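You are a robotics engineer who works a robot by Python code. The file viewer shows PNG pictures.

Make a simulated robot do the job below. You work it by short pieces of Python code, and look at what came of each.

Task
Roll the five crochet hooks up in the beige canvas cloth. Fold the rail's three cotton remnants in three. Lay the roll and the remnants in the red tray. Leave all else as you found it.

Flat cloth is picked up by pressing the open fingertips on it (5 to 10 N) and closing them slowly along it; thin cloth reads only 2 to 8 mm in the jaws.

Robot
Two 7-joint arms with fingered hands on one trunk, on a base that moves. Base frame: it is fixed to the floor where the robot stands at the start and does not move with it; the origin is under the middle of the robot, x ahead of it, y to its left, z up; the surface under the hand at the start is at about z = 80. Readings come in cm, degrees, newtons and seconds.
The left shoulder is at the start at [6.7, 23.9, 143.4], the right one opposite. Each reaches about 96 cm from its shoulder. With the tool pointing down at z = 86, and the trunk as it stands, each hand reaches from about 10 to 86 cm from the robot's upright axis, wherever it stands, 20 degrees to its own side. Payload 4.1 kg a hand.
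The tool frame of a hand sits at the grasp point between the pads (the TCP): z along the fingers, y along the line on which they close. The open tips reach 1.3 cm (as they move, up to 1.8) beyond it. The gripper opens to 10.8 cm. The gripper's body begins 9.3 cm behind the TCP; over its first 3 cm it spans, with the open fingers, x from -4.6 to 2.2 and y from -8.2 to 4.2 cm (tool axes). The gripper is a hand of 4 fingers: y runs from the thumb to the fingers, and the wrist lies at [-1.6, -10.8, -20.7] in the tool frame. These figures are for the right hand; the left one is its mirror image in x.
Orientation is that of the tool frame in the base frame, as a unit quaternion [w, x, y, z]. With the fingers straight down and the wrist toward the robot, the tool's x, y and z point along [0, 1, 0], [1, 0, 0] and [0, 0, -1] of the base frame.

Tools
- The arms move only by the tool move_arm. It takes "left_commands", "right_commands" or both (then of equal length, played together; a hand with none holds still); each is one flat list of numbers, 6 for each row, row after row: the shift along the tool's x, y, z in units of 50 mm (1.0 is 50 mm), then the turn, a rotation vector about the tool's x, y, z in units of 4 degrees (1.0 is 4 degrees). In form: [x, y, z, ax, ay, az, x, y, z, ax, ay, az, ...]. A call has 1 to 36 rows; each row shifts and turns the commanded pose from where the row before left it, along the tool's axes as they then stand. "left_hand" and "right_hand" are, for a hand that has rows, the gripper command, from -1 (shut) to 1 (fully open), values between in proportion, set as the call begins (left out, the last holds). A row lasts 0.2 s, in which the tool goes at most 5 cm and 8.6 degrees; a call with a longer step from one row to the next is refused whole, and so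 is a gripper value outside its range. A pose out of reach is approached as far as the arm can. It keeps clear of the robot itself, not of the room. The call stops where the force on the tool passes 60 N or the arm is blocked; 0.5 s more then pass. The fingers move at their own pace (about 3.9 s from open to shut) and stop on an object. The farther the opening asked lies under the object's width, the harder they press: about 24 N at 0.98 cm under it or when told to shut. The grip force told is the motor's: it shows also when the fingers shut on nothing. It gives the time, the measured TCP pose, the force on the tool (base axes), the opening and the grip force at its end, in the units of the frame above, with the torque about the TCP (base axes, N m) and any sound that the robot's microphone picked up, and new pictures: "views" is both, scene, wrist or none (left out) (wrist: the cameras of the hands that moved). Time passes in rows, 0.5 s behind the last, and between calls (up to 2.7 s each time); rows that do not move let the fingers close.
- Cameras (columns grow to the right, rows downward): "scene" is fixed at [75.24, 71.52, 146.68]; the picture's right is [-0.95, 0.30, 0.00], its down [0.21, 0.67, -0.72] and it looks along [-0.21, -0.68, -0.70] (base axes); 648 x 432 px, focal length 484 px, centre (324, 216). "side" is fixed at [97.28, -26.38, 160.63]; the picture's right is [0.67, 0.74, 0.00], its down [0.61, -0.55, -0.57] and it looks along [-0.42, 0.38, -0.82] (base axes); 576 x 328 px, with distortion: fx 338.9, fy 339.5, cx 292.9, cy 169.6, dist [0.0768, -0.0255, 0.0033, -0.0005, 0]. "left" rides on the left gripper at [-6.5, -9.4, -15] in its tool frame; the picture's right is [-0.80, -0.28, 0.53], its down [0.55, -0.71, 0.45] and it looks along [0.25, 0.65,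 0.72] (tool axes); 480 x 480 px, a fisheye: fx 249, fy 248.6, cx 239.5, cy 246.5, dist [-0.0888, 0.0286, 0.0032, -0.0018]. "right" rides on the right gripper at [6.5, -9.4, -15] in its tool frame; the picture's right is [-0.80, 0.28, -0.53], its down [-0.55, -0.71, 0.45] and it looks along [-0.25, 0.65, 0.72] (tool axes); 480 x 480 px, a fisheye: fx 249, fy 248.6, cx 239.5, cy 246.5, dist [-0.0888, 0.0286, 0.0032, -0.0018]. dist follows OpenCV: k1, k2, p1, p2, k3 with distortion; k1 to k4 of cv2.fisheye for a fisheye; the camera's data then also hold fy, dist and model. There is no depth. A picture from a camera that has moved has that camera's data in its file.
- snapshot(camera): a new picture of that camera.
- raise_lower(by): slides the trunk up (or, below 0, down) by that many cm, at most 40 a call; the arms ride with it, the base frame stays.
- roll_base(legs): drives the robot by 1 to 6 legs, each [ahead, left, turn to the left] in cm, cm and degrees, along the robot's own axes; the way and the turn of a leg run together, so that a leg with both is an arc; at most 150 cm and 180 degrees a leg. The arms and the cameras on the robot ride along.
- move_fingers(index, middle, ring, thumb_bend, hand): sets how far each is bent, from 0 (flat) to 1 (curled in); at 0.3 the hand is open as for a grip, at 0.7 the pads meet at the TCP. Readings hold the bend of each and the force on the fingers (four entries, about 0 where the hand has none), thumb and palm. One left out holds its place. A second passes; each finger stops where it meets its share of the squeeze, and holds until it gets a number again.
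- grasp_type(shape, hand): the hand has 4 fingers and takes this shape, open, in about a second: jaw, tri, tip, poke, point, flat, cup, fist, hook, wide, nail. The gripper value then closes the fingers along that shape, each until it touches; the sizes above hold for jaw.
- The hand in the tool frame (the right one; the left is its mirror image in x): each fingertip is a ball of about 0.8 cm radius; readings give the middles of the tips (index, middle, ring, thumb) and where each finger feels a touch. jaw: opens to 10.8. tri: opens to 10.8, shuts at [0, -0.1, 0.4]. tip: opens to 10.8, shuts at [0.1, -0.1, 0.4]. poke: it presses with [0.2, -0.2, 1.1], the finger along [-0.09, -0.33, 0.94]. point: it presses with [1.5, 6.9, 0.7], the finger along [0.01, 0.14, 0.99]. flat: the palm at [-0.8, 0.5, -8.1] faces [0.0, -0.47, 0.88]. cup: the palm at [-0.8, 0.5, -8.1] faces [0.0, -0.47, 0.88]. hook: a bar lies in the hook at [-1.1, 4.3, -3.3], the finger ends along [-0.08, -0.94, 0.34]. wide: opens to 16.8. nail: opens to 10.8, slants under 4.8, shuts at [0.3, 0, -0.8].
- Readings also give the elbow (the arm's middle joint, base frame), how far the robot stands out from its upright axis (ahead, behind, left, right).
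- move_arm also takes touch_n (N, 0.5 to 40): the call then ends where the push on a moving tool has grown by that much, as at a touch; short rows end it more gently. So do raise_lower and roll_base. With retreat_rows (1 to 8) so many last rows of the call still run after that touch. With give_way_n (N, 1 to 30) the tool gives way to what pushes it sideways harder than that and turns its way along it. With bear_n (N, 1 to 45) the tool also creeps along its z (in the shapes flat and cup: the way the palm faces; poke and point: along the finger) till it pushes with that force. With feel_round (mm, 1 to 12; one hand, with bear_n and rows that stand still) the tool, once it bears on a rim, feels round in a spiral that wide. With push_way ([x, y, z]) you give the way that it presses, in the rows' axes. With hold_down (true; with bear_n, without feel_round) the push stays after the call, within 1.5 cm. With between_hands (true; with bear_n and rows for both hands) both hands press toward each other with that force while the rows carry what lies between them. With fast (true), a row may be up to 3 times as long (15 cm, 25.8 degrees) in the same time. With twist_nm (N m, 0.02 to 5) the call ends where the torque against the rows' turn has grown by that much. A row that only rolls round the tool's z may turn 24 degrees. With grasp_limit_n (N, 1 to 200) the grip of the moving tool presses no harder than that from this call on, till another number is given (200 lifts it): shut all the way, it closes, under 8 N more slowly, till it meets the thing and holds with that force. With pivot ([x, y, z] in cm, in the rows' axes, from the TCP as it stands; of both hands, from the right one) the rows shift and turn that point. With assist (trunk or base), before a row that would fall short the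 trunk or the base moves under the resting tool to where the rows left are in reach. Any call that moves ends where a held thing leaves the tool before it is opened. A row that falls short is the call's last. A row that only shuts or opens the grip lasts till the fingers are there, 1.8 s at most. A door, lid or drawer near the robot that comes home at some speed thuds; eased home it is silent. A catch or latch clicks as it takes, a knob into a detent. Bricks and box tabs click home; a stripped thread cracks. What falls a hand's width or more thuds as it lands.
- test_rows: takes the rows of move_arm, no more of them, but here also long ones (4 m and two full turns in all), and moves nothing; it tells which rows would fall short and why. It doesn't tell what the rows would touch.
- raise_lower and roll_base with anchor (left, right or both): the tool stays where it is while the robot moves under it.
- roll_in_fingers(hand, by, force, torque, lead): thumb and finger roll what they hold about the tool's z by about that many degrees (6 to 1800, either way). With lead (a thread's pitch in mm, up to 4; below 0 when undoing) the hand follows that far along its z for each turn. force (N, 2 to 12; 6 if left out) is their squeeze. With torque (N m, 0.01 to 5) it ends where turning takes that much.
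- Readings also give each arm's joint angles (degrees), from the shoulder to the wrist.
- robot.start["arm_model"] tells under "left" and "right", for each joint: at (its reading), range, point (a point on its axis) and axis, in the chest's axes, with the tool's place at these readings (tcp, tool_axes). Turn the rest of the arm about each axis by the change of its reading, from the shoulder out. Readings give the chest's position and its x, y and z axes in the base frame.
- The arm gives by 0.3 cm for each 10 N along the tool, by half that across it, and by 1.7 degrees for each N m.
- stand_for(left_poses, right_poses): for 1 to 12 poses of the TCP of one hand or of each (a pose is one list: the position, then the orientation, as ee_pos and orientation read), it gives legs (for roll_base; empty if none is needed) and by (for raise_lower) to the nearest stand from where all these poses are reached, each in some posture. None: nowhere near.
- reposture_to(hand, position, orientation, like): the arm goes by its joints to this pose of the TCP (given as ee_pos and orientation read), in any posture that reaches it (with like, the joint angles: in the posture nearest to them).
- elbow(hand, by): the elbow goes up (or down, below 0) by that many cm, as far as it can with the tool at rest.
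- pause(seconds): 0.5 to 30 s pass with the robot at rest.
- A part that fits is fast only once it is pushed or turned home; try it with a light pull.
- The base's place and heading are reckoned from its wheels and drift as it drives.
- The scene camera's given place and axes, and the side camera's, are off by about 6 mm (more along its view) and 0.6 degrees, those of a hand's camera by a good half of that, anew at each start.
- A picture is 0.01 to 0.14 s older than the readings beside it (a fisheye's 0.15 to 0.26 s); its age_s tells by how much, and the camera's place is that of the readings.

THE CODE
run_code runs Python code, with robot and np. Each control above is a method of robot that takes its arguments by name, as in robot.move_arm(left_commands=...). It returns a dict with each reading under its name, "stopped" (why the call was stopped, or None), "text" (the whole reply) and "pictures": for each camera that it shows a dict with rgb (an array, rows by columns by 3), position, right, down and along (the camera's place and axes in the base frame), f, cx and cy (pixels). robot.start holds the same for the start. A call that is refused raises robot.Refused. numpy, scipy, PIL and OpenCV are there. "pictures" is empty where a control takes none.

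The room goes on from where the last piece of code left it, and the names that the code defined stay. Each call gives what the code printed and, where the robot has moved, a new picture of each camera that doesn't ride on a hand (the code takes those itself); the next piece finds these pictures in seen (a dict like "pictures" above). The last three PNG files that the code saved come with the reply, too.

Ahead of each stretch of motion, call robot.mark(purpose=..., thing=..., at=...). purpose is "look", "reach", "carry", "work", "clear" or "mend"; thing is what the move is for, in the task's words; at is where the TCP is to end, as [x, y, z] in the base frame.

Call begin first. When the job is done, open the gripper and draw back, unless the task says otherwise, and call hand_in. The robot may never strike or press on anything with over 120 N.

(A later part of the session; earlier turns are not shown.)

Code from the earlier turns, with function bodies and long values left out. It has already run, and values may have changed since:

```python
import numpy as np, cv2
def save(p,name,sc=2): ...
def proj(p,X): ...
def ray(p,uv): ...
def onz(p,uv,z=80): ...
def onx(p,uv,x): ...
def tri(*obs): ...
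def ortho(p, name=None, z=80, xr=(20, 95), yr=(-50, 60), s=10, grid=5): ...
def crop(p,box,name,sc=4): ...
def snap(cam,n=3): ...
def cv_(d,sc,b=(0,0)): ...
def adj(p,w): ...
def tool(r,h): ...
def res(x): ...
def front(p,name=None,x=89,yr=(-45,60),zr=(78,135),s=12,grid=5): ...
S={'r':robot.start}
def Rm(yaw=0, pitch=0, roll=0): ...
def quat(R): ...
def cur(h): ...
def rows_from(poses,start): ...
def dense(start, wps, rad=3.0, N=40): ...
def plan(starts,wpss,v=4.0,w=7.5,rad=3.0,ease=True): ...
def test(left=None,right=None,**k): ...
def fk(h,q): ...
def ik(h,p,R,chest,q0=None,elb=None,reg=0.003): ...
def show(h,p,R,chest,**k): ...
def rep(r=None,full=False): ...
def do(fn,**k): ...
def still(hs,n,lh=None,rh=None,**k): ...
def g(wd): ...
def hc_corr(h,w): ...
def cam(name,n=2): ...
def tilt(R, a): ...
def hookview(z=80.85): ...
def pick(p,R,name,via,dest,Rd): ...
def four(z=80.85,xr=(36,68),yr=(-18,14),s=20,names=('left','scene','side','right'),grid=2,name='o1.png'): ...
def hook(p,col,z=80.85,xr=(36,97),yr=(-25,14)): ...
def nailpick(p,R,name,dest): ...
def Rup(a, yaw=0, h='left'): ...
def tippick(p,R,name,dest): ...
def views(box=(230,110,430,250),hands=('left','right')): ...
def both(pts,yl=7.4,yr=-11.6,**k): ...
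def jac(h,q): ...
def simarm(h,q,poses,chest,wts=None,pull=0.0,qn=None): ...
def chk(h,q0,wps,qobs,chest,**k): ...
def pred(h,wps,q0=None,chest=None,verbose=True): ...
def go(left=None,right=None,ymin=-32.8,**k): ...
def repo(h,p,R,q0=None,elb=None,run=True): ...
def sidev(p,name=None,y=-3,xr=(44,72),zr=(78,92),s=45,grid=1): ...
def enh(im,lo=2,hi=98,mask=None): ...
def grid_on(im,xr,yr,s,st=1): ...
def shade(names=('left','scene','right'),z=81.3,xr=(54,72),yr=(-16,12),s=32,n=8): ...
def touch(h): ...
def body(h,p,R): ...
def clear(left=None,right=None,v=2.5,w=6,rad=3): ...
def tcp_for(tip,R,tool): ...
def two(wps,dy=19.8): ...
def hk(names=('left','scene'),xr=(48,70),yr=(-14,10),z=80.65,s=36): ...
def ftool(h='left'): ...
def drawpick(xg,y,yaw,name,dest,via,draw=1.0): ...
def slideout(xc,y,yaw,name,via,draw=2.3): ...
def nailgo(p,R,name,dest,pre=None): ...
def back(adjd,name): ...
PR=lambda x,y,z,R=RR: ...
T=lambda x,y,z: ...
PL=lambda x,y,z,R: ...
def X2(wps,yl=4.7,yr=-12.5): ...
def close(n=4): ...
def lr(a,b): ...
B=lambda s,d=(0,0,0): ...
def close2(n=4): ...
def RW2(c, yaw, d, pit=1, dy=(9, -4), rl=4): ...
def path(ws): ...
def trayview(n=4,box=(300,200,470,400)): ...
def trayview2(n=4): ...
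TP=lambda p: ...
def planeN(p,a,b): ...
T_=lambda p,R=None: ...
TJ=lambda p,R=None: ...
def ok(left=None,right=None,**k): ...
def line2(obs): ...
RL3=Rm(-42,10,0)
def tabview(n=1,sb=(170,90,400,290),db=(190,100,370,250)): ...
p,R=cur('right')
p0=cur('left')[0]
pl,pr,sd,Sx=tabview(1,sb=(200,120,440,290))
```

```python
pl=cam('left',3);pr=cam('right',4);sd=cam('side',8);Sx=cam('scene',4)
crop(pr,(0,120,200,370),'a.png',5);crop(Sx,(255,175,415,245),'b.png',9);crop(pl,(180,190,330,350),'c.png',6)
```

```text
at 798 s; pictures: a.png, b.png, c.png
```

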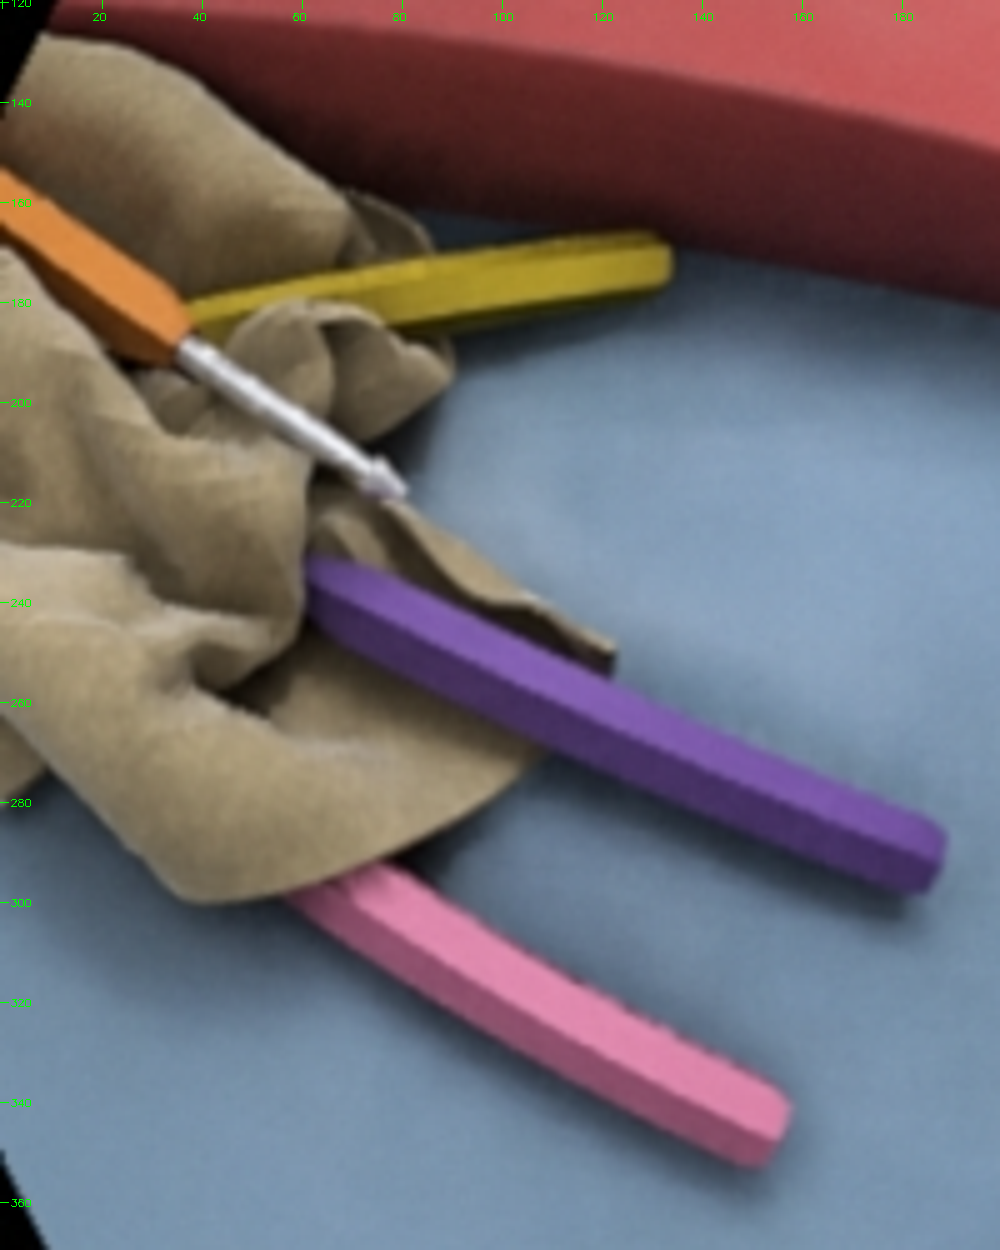

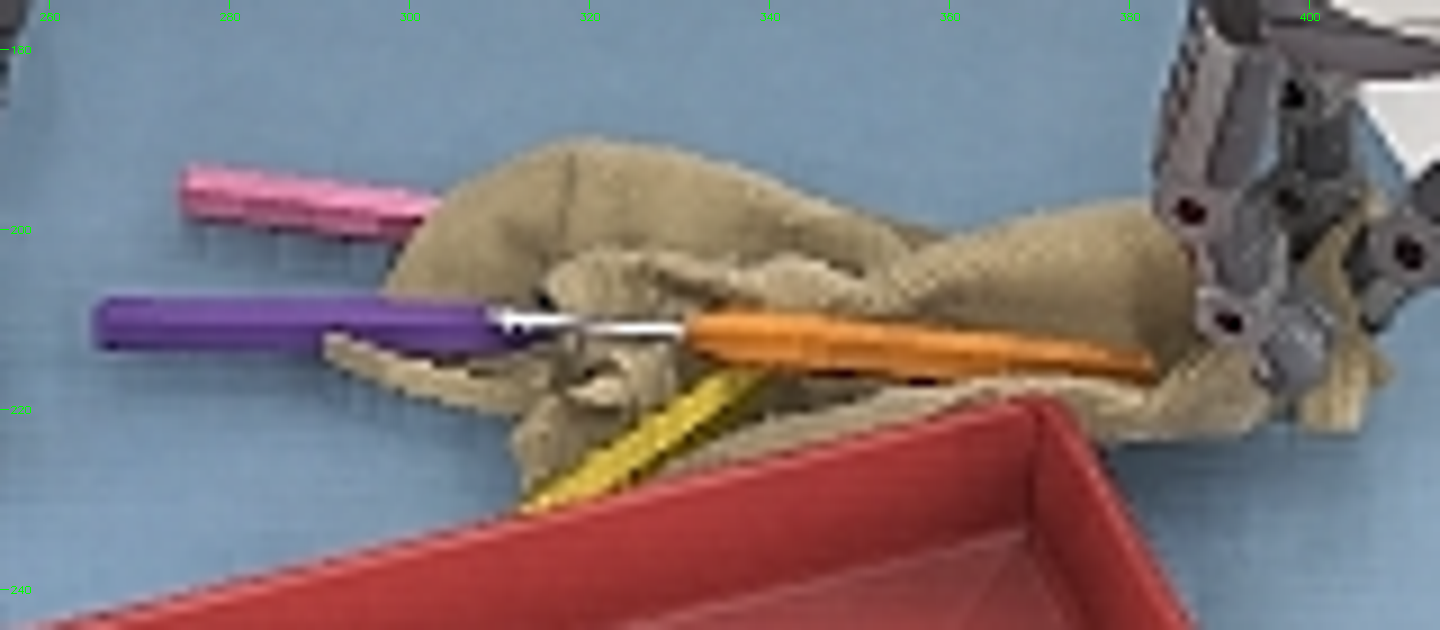

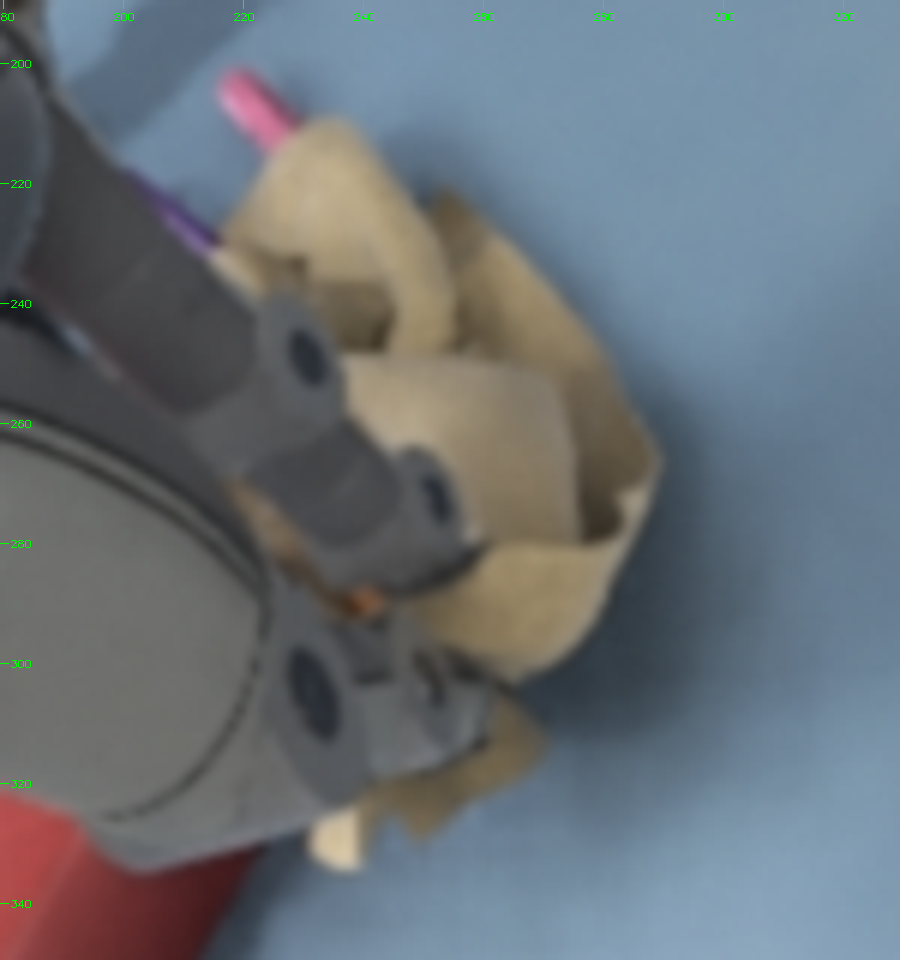

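```python
ue,e=tri((pr,(186,291)),(Sx,(265.5,210.5)));un,e2=tri((pr,(61,235)),(Sx,(315,210)));print('purple',ue,e,un,e2)
ua=(un-ue)/np.linalg.norm(un-ue);print(ua,np.degrees(np.arctan2(ua[1],ua[0])))
pe,e=tri((pr,(155,346.5)),(Sx,(275,195.5)),(pl,(219,204)));print('pink end',pe,e,onz(pr,(67,296),80.7))
print('orange tip',tri((pr,(81,218)),(Sx,(309,209.5))),'nose',tri((pr,(36,189)),(Sx,(331,211.3))),'end',tri((pl,(241,290)),(Sx,(383,216))))
print('yellow end',onz(pr,(133,172),80.65),'corner',tri((pr,(122,249)),(Sx,(291,212.5))))
```

```text
purple [65.18  2.84 80.56] [0.1, 0.1] [56.09  6.07 81.02] [0.06, 0.06]
[-0.94121067  0.3344456   0.04763002] 160.43806645160006
pink end [62.41 -0.79 80.65] [0.15, 0.06, 0.11] [56.79223668  2.14857357 80.7       ]
orange tip (array([57.48,  6.75, 82.18]), [0.06, 0.06]) nose (array([53.62,  8.59, 82.29]), [0.1, 0.1]) end (array([45.22, 13.24, 83.07]), [0.25, 0.25])
yellow end [61.14770977 13.13132966 80.65      ] corner (array([60.65,  5.41, 81.09]), [0.13, 0.13])
at 798 s; pictures: none, as the robot has not moved
```

```python
gp=ue+ua*3.35;RG=Rm(70,4,0)
p,R=cur('right')
w_=[(p+[0,0,2.6],R),([gp[0],gp[1],84],RG),([gp[0],gp[1],81.45],RG)]
pred('right',w_);clear(None,w_)
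robot.mark(purpose='mend',thing='purple crochet hook',at=[float(gp[0]),float(gp[1]),81.4])
go(right=[w_[0]],v=0.9,ease=False)
go(right=w_[1:],rh=g(1.6),v=1.0,w=4,rad=1.0,touch_n=9)
rep(full=True);touch('right')
pr=cam('right',2);crop(pr,(60,180,300,380),'a.png',4)
```

```text
right q [ 34.  10. -51.  64.  55. -42. -34.] elbow [ 32.5 -26.  112.9] elbow y range -26.6 -22.2 zmin 112.9 wrist y -8.2 -8.1 zmin 101.3
clear [16.6 16.4 15.7 15.  14.4 14.1]
t 803.8 stopped: None | base [1.98, -0.21, -0.4] chest [2.14, 0.03, 143.46] out [66.0, 29.0, 48.0, 34.0]
  left [42.02 14.2  85.78] F [1.4, 0.3, 0.0] w 0.0 gf 24.3 ff [0.0, 0.1, 0.0, 0.0, 0.0, 0.0] elb [2.2, 40.0, 109.3] q [-13.1, 28.1, -37.1, 115.2, 16.8, -40.5, -4.0]
     tips [[41.72, 13.09, 85.38], [43.07, 15.13, 85.38], [43.78, 16.25, 85.74], [41.52, 14.52, 85.37]] tool [[-1.02, 0.44, 0.49], [1.39, 0.09, 0.42], [2.7, -0.07, 0.02], [-0.1, -0.65, 0.3]] [0.67, 0.72, 0.72, 0.7]
  right [61.98  3.98 81.5 ] F [-0.9, -1.9, 0.2] w 1.72 gf 0.1 ff [0.0, 0.0, 0.0, 0.1, 0.1, 0.0] elb [32.2, -26.4, 112.7] q [33.3, 10.5, -51.6, 65.7, 54.0, -42.2, -33.1]
     tips [[61.72, 5.75, 81.22], [63.43, 5.13, 81.21], [65.17, 4.55, 81.6], [61.37, 2.38, 81.05]] tool [[0.84, 1.56, 0.38], [-0.97, 1.55, 0.4], [-2.81, 1.61, 0.02], [0.04, -1.74, 0.33]] [0.64, 0.64, 0.64, 0.63]
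right touch [] [0.0, 0.0, 0.0, 0.1, 0.1, 0.0]
at 804 s; pictures: scene, side, a.png
```

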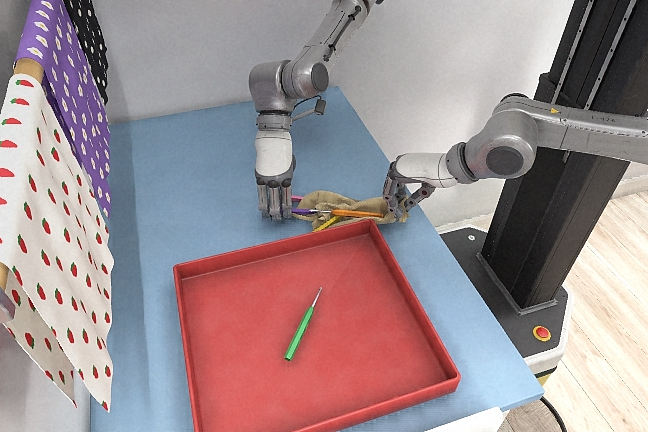

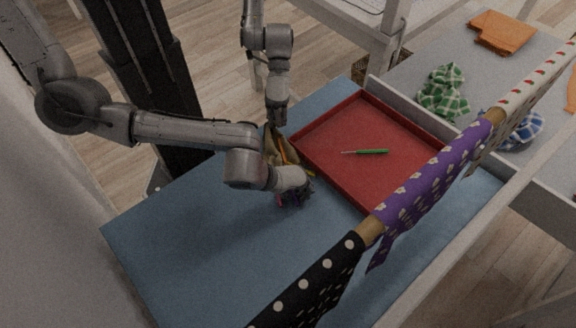

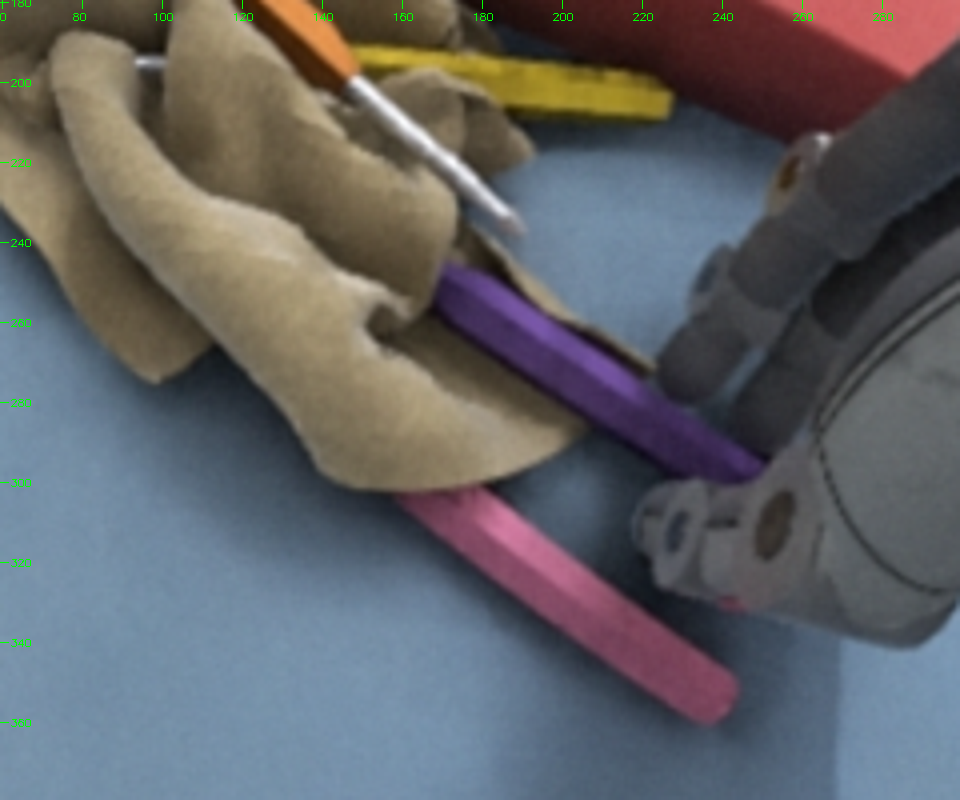

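```python
RG=Rm(70,-3,0);p,R=cur('right')
go(right=[([p[0],p[1],81.32],RG)],v=0.2,w=2.5,ease=False,touch_n=8)
still(['right'],3,rh=-1,grasp_limit_n=6,bear_n=5)
rep(full=True);touch('right');print(S['r'].get('right_touch'))
```

```text
> right_touch: [[0.79, 1.64, 1.31], -, -, -]
   > right_touch: [[0.68, 0.67, 0.87], [-0.88, 0.33, 0.45], [-2.74, -0.05, 0.39], [-0.01, -0.77, 0.52]]
t 807.0 stopped: None | base [1.98, -0.21, -0.4] chest [2.04, 0.04, 143.46] out [66.0, 29.0, 48.0, 33.0]
  left [41.99 14.21 85.79] F [1.0, 0.7, -0.8] w 0.0 gf 23.8 ff [0.1, 0.0, 0.0, 0.0, 0.0, 0.0] elb [2.3, 40.0, 109.3] q [-13.1, 28.1, -37.1, 115.2, 16.8, -40.5, -4.0]
     tips [[41.69, 13.1, 85.39], [43.04, 15.13, 85.39], [43.75, 16.26, 85.76], [41.49, 14.53, 85.38]] tool [[-1.02, 0.44, 0.49], [1.39, 0.09, 0.42], [2.7, -0.07, 0.02], [-0.1, -0.65, 0.3]] [0.67, 0.72, 0.72, 0.7]
  right [62.02  3.98 81.32] F [-0.3, 1.7, 4.3] w 0.86 gf 5.6 ff [6.0, 0.8, 2.0, 0.0, 5.9, 0.0] elb [33.5, -24.6, 113.5] q [36.0, 8.3, -53.3, 62.5, 50.0, -47.0, -28.0]
     tips [[61.64, 5.23, 80.92], [63.2, 4.42, 80.88], [64.82, 3.47, 81.33], [61.54, 2.58, 81.11]] tool [[0.78, 1.06, 0.35], [-0.96, 0.84, 0.4], [-2.81, 0.47, -0.04], [-0.03, -1.47, 0.28]] [0.69, 0.69, 0.71, 0.65]
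right touch [('idx', [61.59, 4.8, 80.42]), ('mid', [62.95, 3.97, 80.85]), ('ring', [64.57, 2.98, 80.93]), ('thumb', [61.76, 3.23, 80.84])] [6.0, 0.8, 2.0, 0.0, 5.9, 0.0]
[[0.68, 0.67, 0.87], [-0.88, 0.33, 0.45], [-2.74, -0.05, 0.39], [-0.01, -0.77, 0.52]]
at 807 s; pictures: scene, side
```

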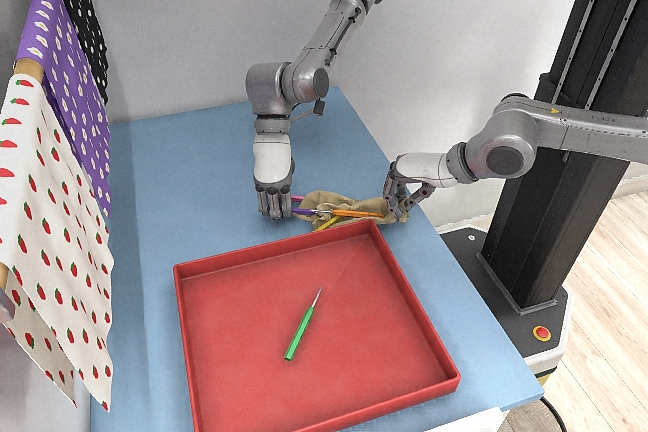

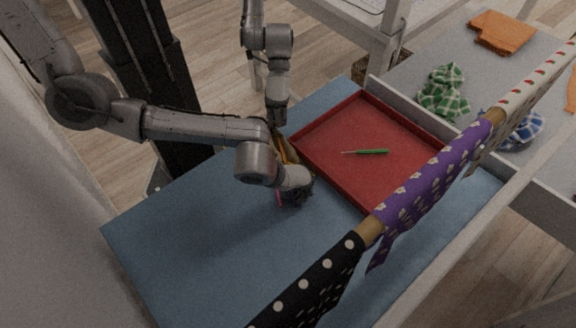

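```python
p,R=cur('right');pL=cur('left')[0]
wr=[([p[0],p[1],81.55],RG),([62.6,-2,81.55],Rm(50,-3,0)),([62,-8,81.55],Rm(22,-3,0)),([60.5,-13,81.55],Rm(0,-3,0))]
wl=[(pL+[0.1,-0.1,0],RL3),([45.5,10.8,85.8],RL3),([52,9.8,85.8],RL3),([59,9.8,85.6],RL3)]
pred('right',wr);pred('left',wl);clear(wl,wr)
robot.mark(purpose='mend',thing='beige canvas cloth',at=[60.5,-13,81.5])
go(left=wl,right=wr,v=1.0,w=3.5,rad=3,touch_n=10)
rep();touch('right')
pl,pr,sd,Sx=tabview(2)
```

```text
right q [ 11.   5. -28.  78. -10. -57.  36.] elbow [ 19.  -25.2 106.4] elbow y range -27.9 -24.8 zmin 106.4 wrist y -14.6 -6.2 zmin 102.8
left q [ 11.  20. -37.  93.  26. -42.  -5.] elbow [ 19.   35.1 108.1] elbow y range 35.1 39.6 zmin 107.2 wrist y 20.5 24.3 zmin 104.1
clear [12.7 11.9 11.2 10.7 10.2  9.9  9.8  9.9 10.2 10.8 11.7 12.6 13.1]
   > right_touch: [[0.9, 0.48, 0.63], [-0.87, 0.36, 0.5], [-2.7, -0.02, 0.44], [-0.01, -0.88, 0.48]]
t 815.8 stopped: None | base [1.98, -0.21, -0.4] chest [2.17, -0.04, 143.44] out [64.0, 29.0, 44.0, 37.0]
  left [59.04  9.81 85.73] F [-0.4, 2.1, 0.0] w 0.0 gf 24.1 ff [0.1, 0.0, 0.1, 0.0, 0.1, 0.0] elb [18.8, 35.3, 108.1] q [10.6, 20.9, -37.1, 93.8, 25.9, -42.2, -4.2]
  right [ 60.45 -13.09  81.39] F [1.5, 0.9, -0.6] w 0.66 gf 5.8 ff [3.2, 1.3, 1.8, 0.1, 5.8, 0.1] elb [20.3, -29.3, 107.1] q [13.3, 11.5, -38.0, 79.7, -7.3, -57.0, 46.8]
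right touch [('idx', [60.9, -12.19, 80.74]), ('mid', [60.78, -13.96, 80.87]), ('ring', [60.4, -15.79, 80.95]), ('thumb', [59.55, -13.1, 80.95])] [3.2, 1.3, 1.8, 0.1, 5.8, 0.1]
at 816 s; pictures: scene, side, l.png, c2.png, c1.png
```

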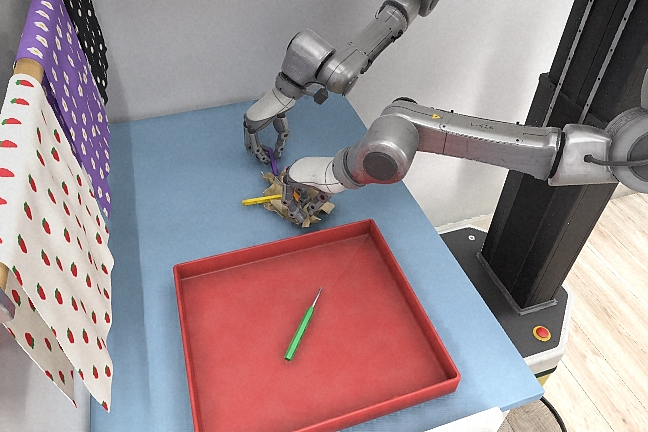

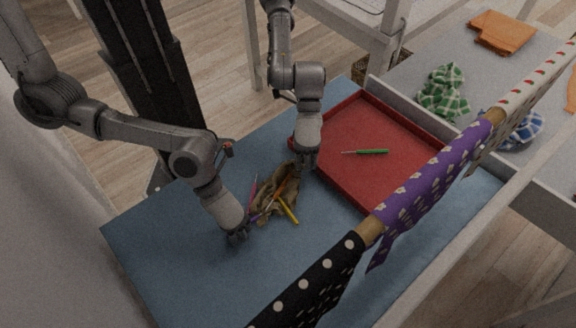

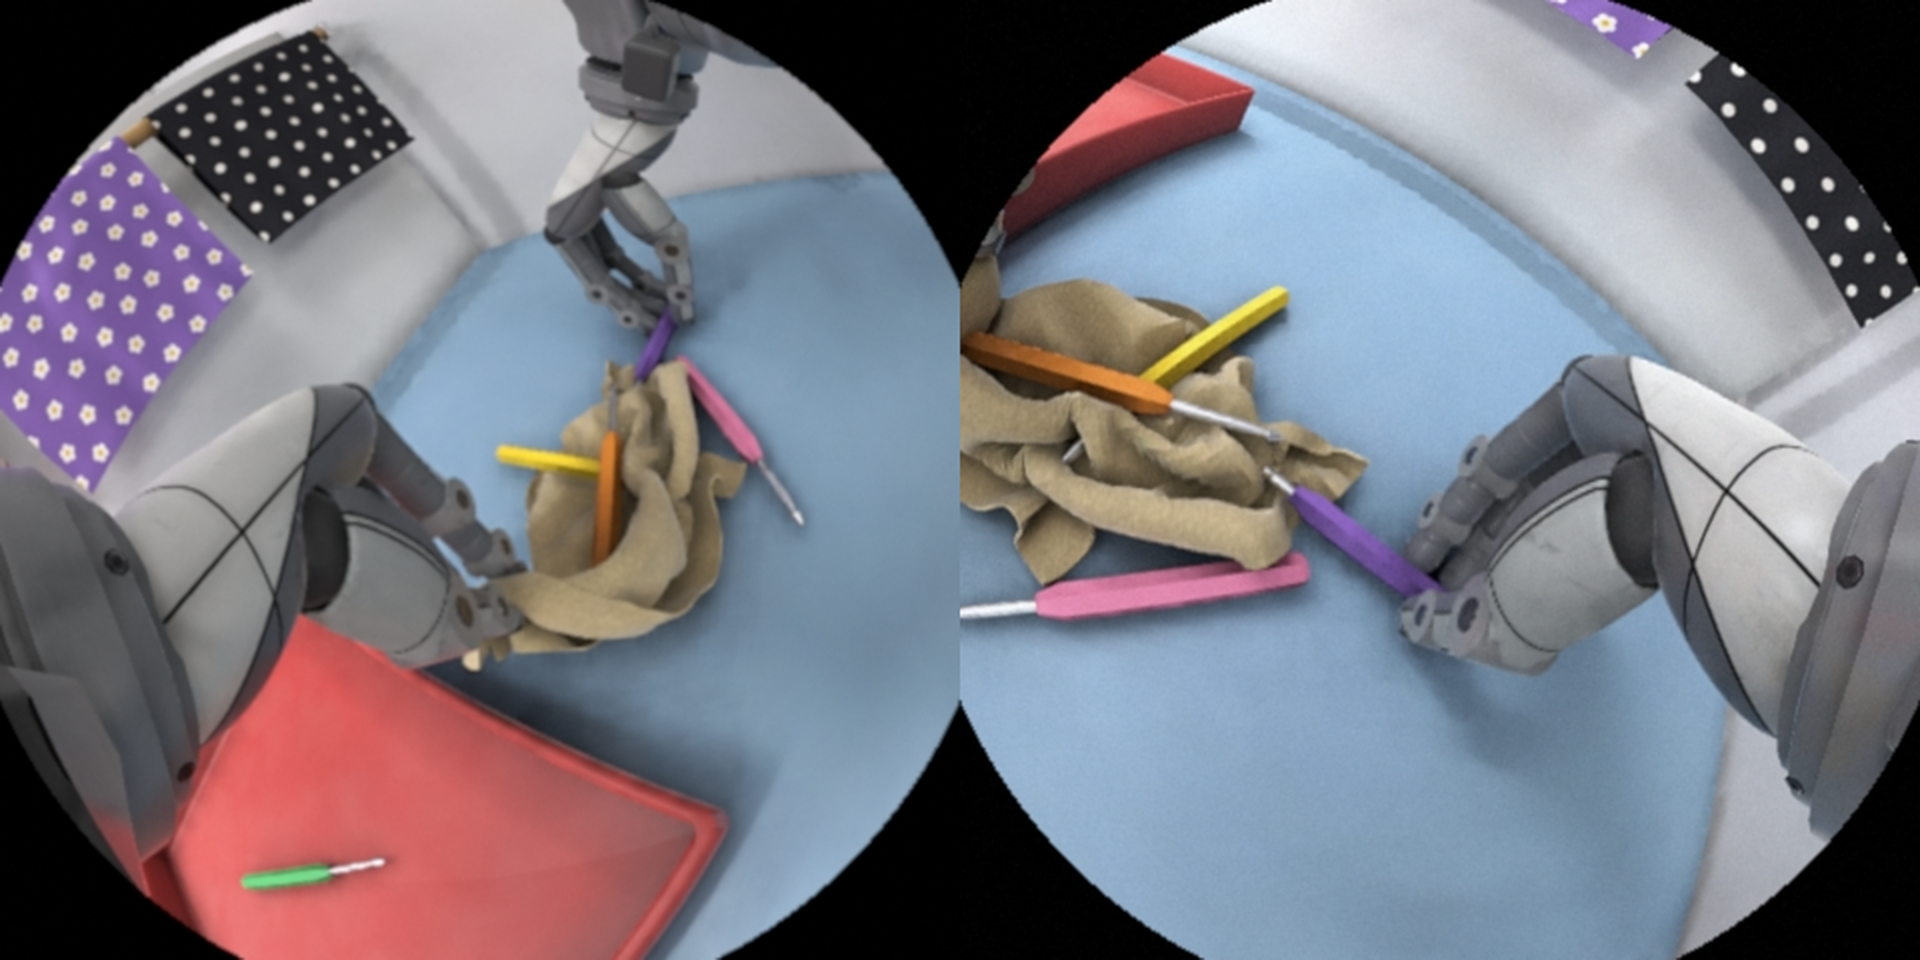

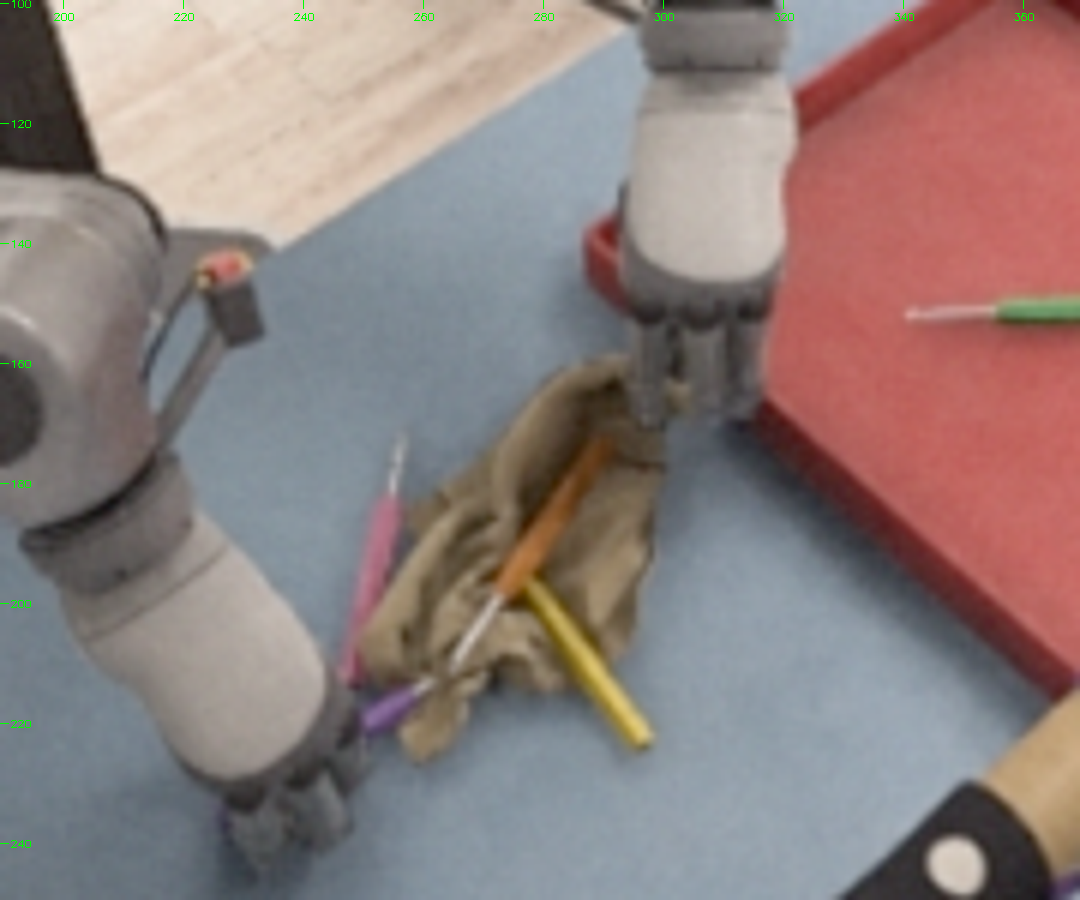

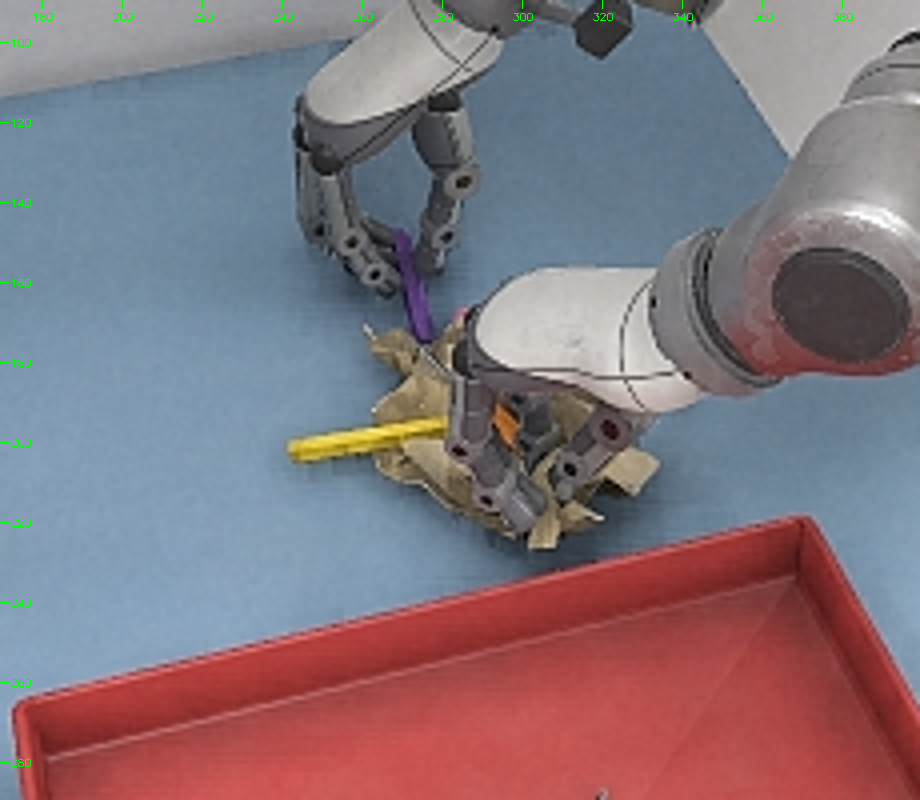

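```python
robot.mark(purpose='mend',thing='purple crochet hook',at=[59.5,15,86.3])
still(['right'],3,rh=-1,grasp_limit_n=20,bear_n=18,hold_down=True)
touch('right');print(S['r'].get('right_touch'),S['r']['right_grip_force'],S['r']['right_wrist_force'],cur('right')[0])
go(left=[([59.5,15,86.3],RL3)],v=0.35,ease=False,touch_n=11,hold=2)
rep();touch('right')
pl,pr,sd,Sx=tabview(1);crop(pr,(0,110,270,360),'c1.png',4)
```

```text
> right_touch: [[0.79, 0.59, 0.8], [-1.0, 0.27, 0.52], [-2.67, -0.13, 0.29], [0.03, -0.89, 0.5]]
right touch [('idx', [61.12, -12.22, 80.47]), ('mid', [60.81, -14.01, 80.76]), ('ring', [60.41, -15.68, 81.0]), ('thumb', [59.65, -12.98, 80.82])] [21.1, 5.2, 2.3, 0.1, 21.5, 0.0]
[[0.79, 0.59, 0.8], [-1.0, 0.27, 0.52], [-2.67, -0.13, 0.29], [0.03, -0.89, 0.5]] 20.0 [0.6, -2.3, 18.9] [ 60.56 -13.01  81.29]
   > right_touch: [[0.82, 0.53, 0.76], [-1.0, 0.18, 0.5], [-2.63, -0.13, 0.31], [0.02, -0.93, 0.48]]
t 822.1 stopped: None | base [1.98, -0.21, -0.4] chest [1.91, 0.02, 143.45] out [64.0, 29.0, 48.0, 37.0]
  left [59.58 14.92 86.29] F [2.7, 0.7, -0.3] w 0.0 gf 24.1 ff [0.0, 0.0, 0.1, 0.0, 0.1, 0.0] elb [19.1, 39.3, 109.7] q [11.0, 27.2, -36.1, 94.8, 33.2, -40.5, -6.7]
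  right [ 60.57 -12.99  81.29] F [1.0, -1.7, 18.2] w 0.55 gf 20.7 ff [21.0, 5.3, 2.4, 0.0, 21.4, 0.1] elb [20.4, -29.2, 107.2] q [13.4, 11.4, -38.0, 78.8, -7.6, -56.0, 46.9]
right touch [('idx', [61.07, -12.17, 80.51]), ('mid', [60.73, -13.99, 80.78]), ('ring', [60.42, -15.62, 80.98]), ('thumb', [59.62, -12.97, 80.85])] [21.0, 5.3, 2.4, 0.0, 21.4, 0.1]
at 822 s; pictures: scene, side, l.png, c2.png, c1.png
```

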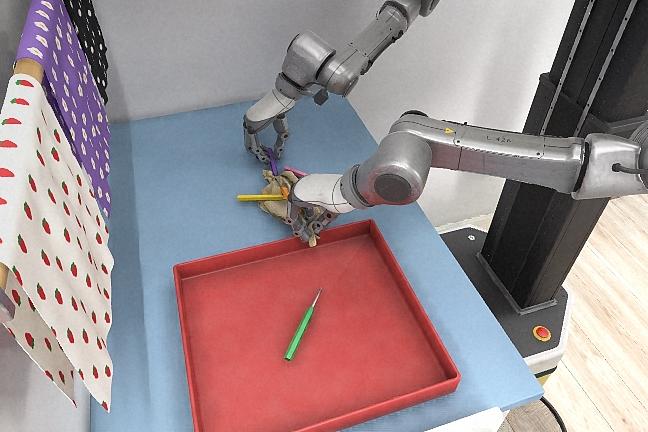

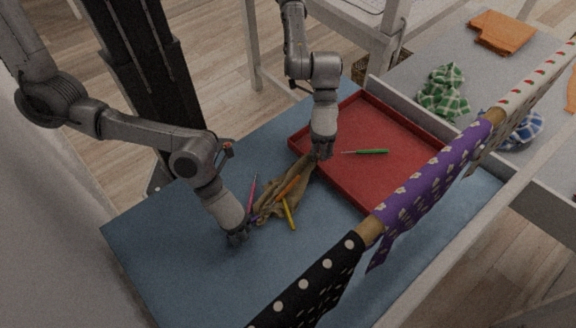

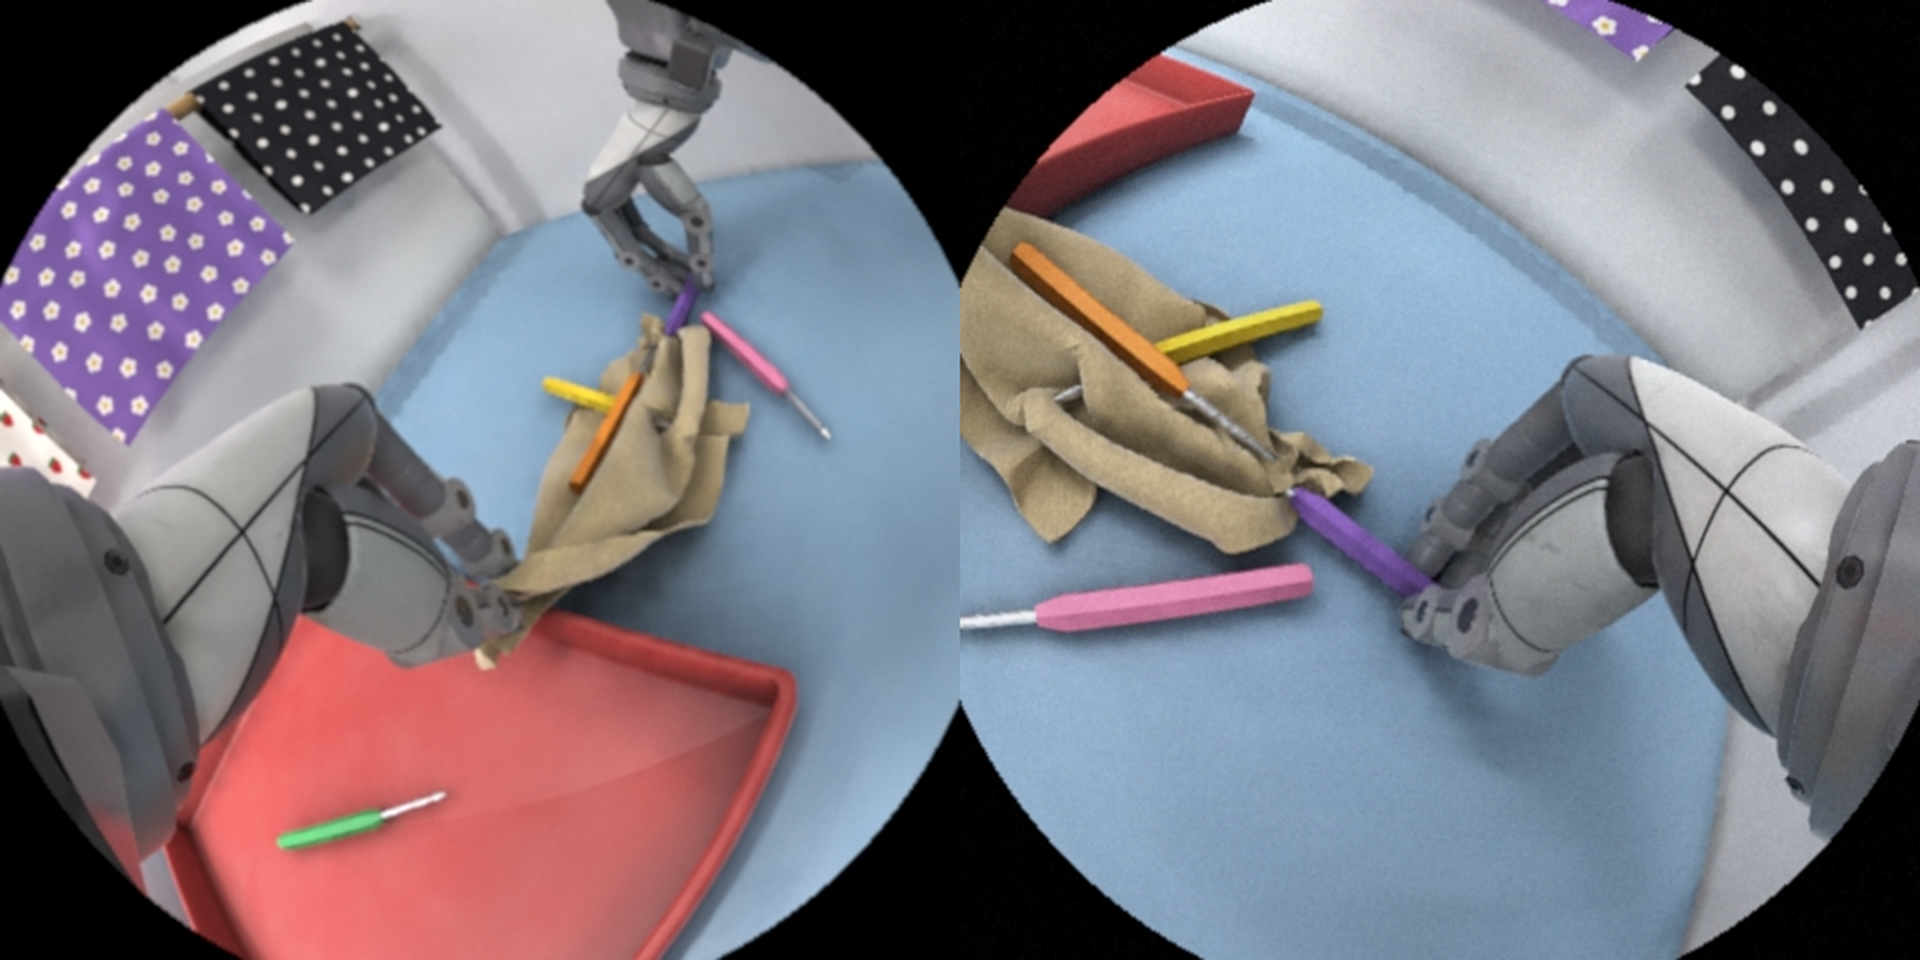

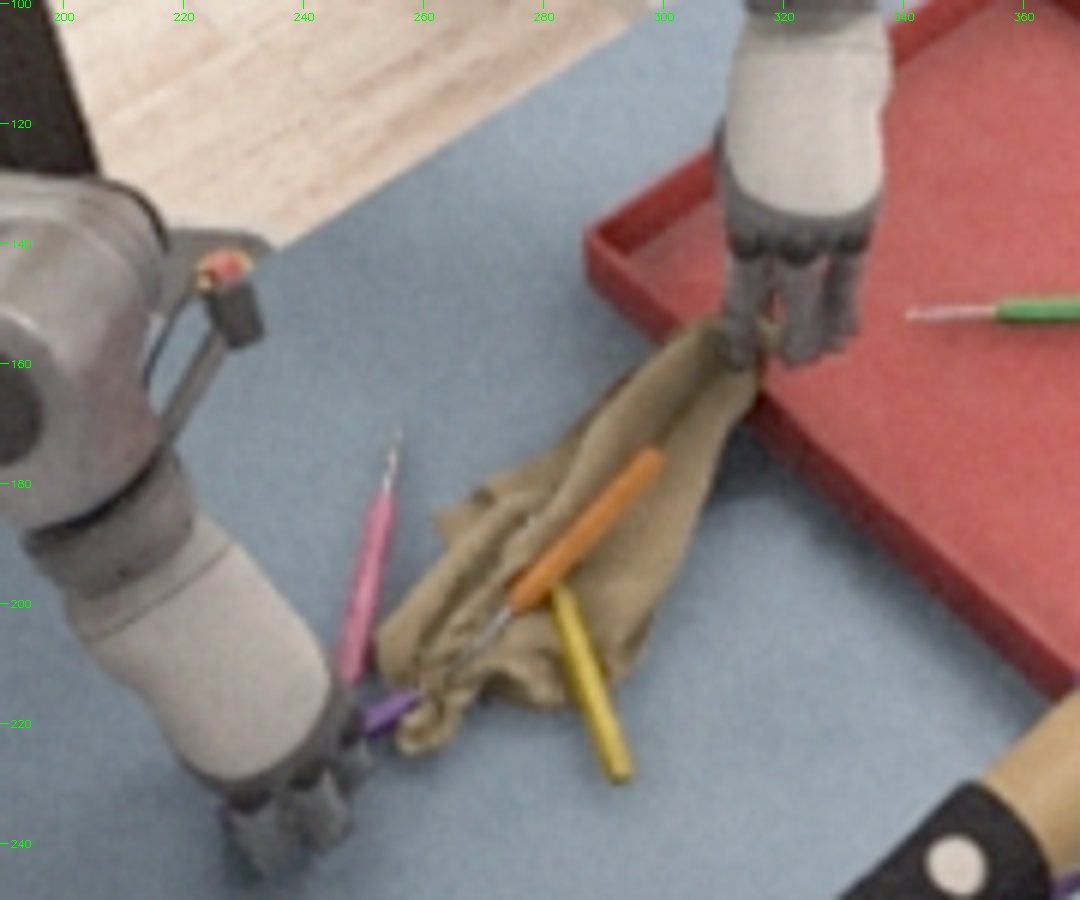

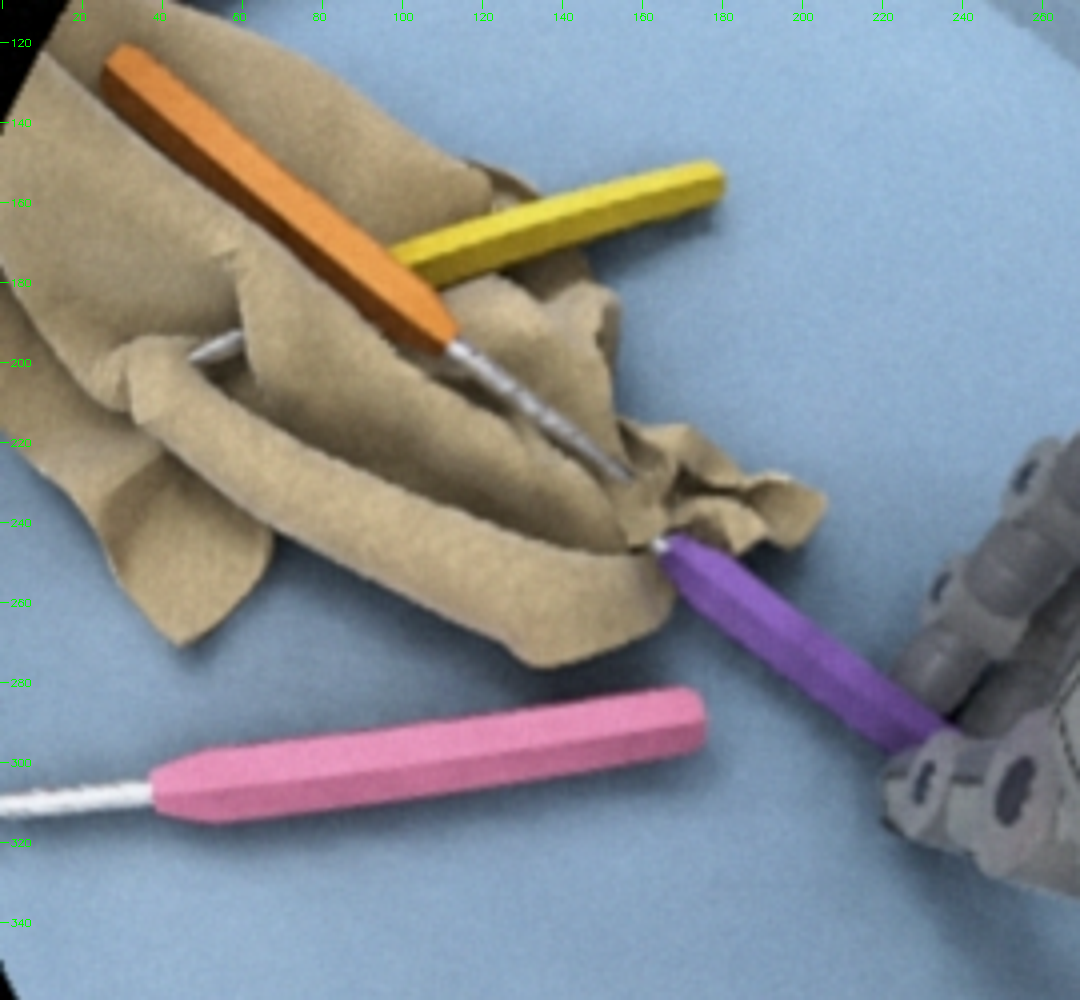

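```python
p0=cur('left')[0]
go(left=[(p0+np.array([0.1,4,0.4]),RL3)],v=0.3,ease=False,touch_n=11,hold=2)
rep();touch('right')
pl,pr,sd,Sx=tabview(1);crop(pr,(0,90,270,340),'c1.png',4)
```

```text
> right_touch: [[0.76, 0.6, 0.75], [-1.01, 0.24, 0.46], [-2.71, -0.04, 0.28], [0.05, -0.96, 0.53]]
t 826.1 stopped: None | base [1.98, -0.21, -0.4] chest [1.91, 0.05, 143.45] out [64.0, 29.0, 51.0, 37.0]
  left [59.7  18.98 86.64] F [1.8, 0.8, 1.2] w 0.0 gf 23.9 ff [0.0, 0.0, 0.0, 0.0, 0.0, 0.1] elb [18.9, 42.3, 111.31] q [10.9, 32.3, -35.6, 95.6, 39.1, -38.7, -9.1]
  right [ 60.58 -12.99  81.29] F [1.2, -1.9, 18.0] w 0.55 gf 20.1 ff [20.8, 5.3, 2.4, 0.0, 21.2, 0.1] elb [20.4, -29.2, 107.2] q [13.4, 11.4, -37.9, 78.8, -7.6, -56.0, 46.9]
right touch [('idx', [61.15, -12.23, 80.52]), ('mid', [60.8, -14.0, 80.82]), ('ring', [60.52, -15.7, 81.01]), ('thumb', [59.6, -12.94, 80.8])] [20.8, 5.3, 2.4, 0.0, 21.2, 0.1]
at 826 s; pictures: scene, side, l.png, c2.png, c1.png
```

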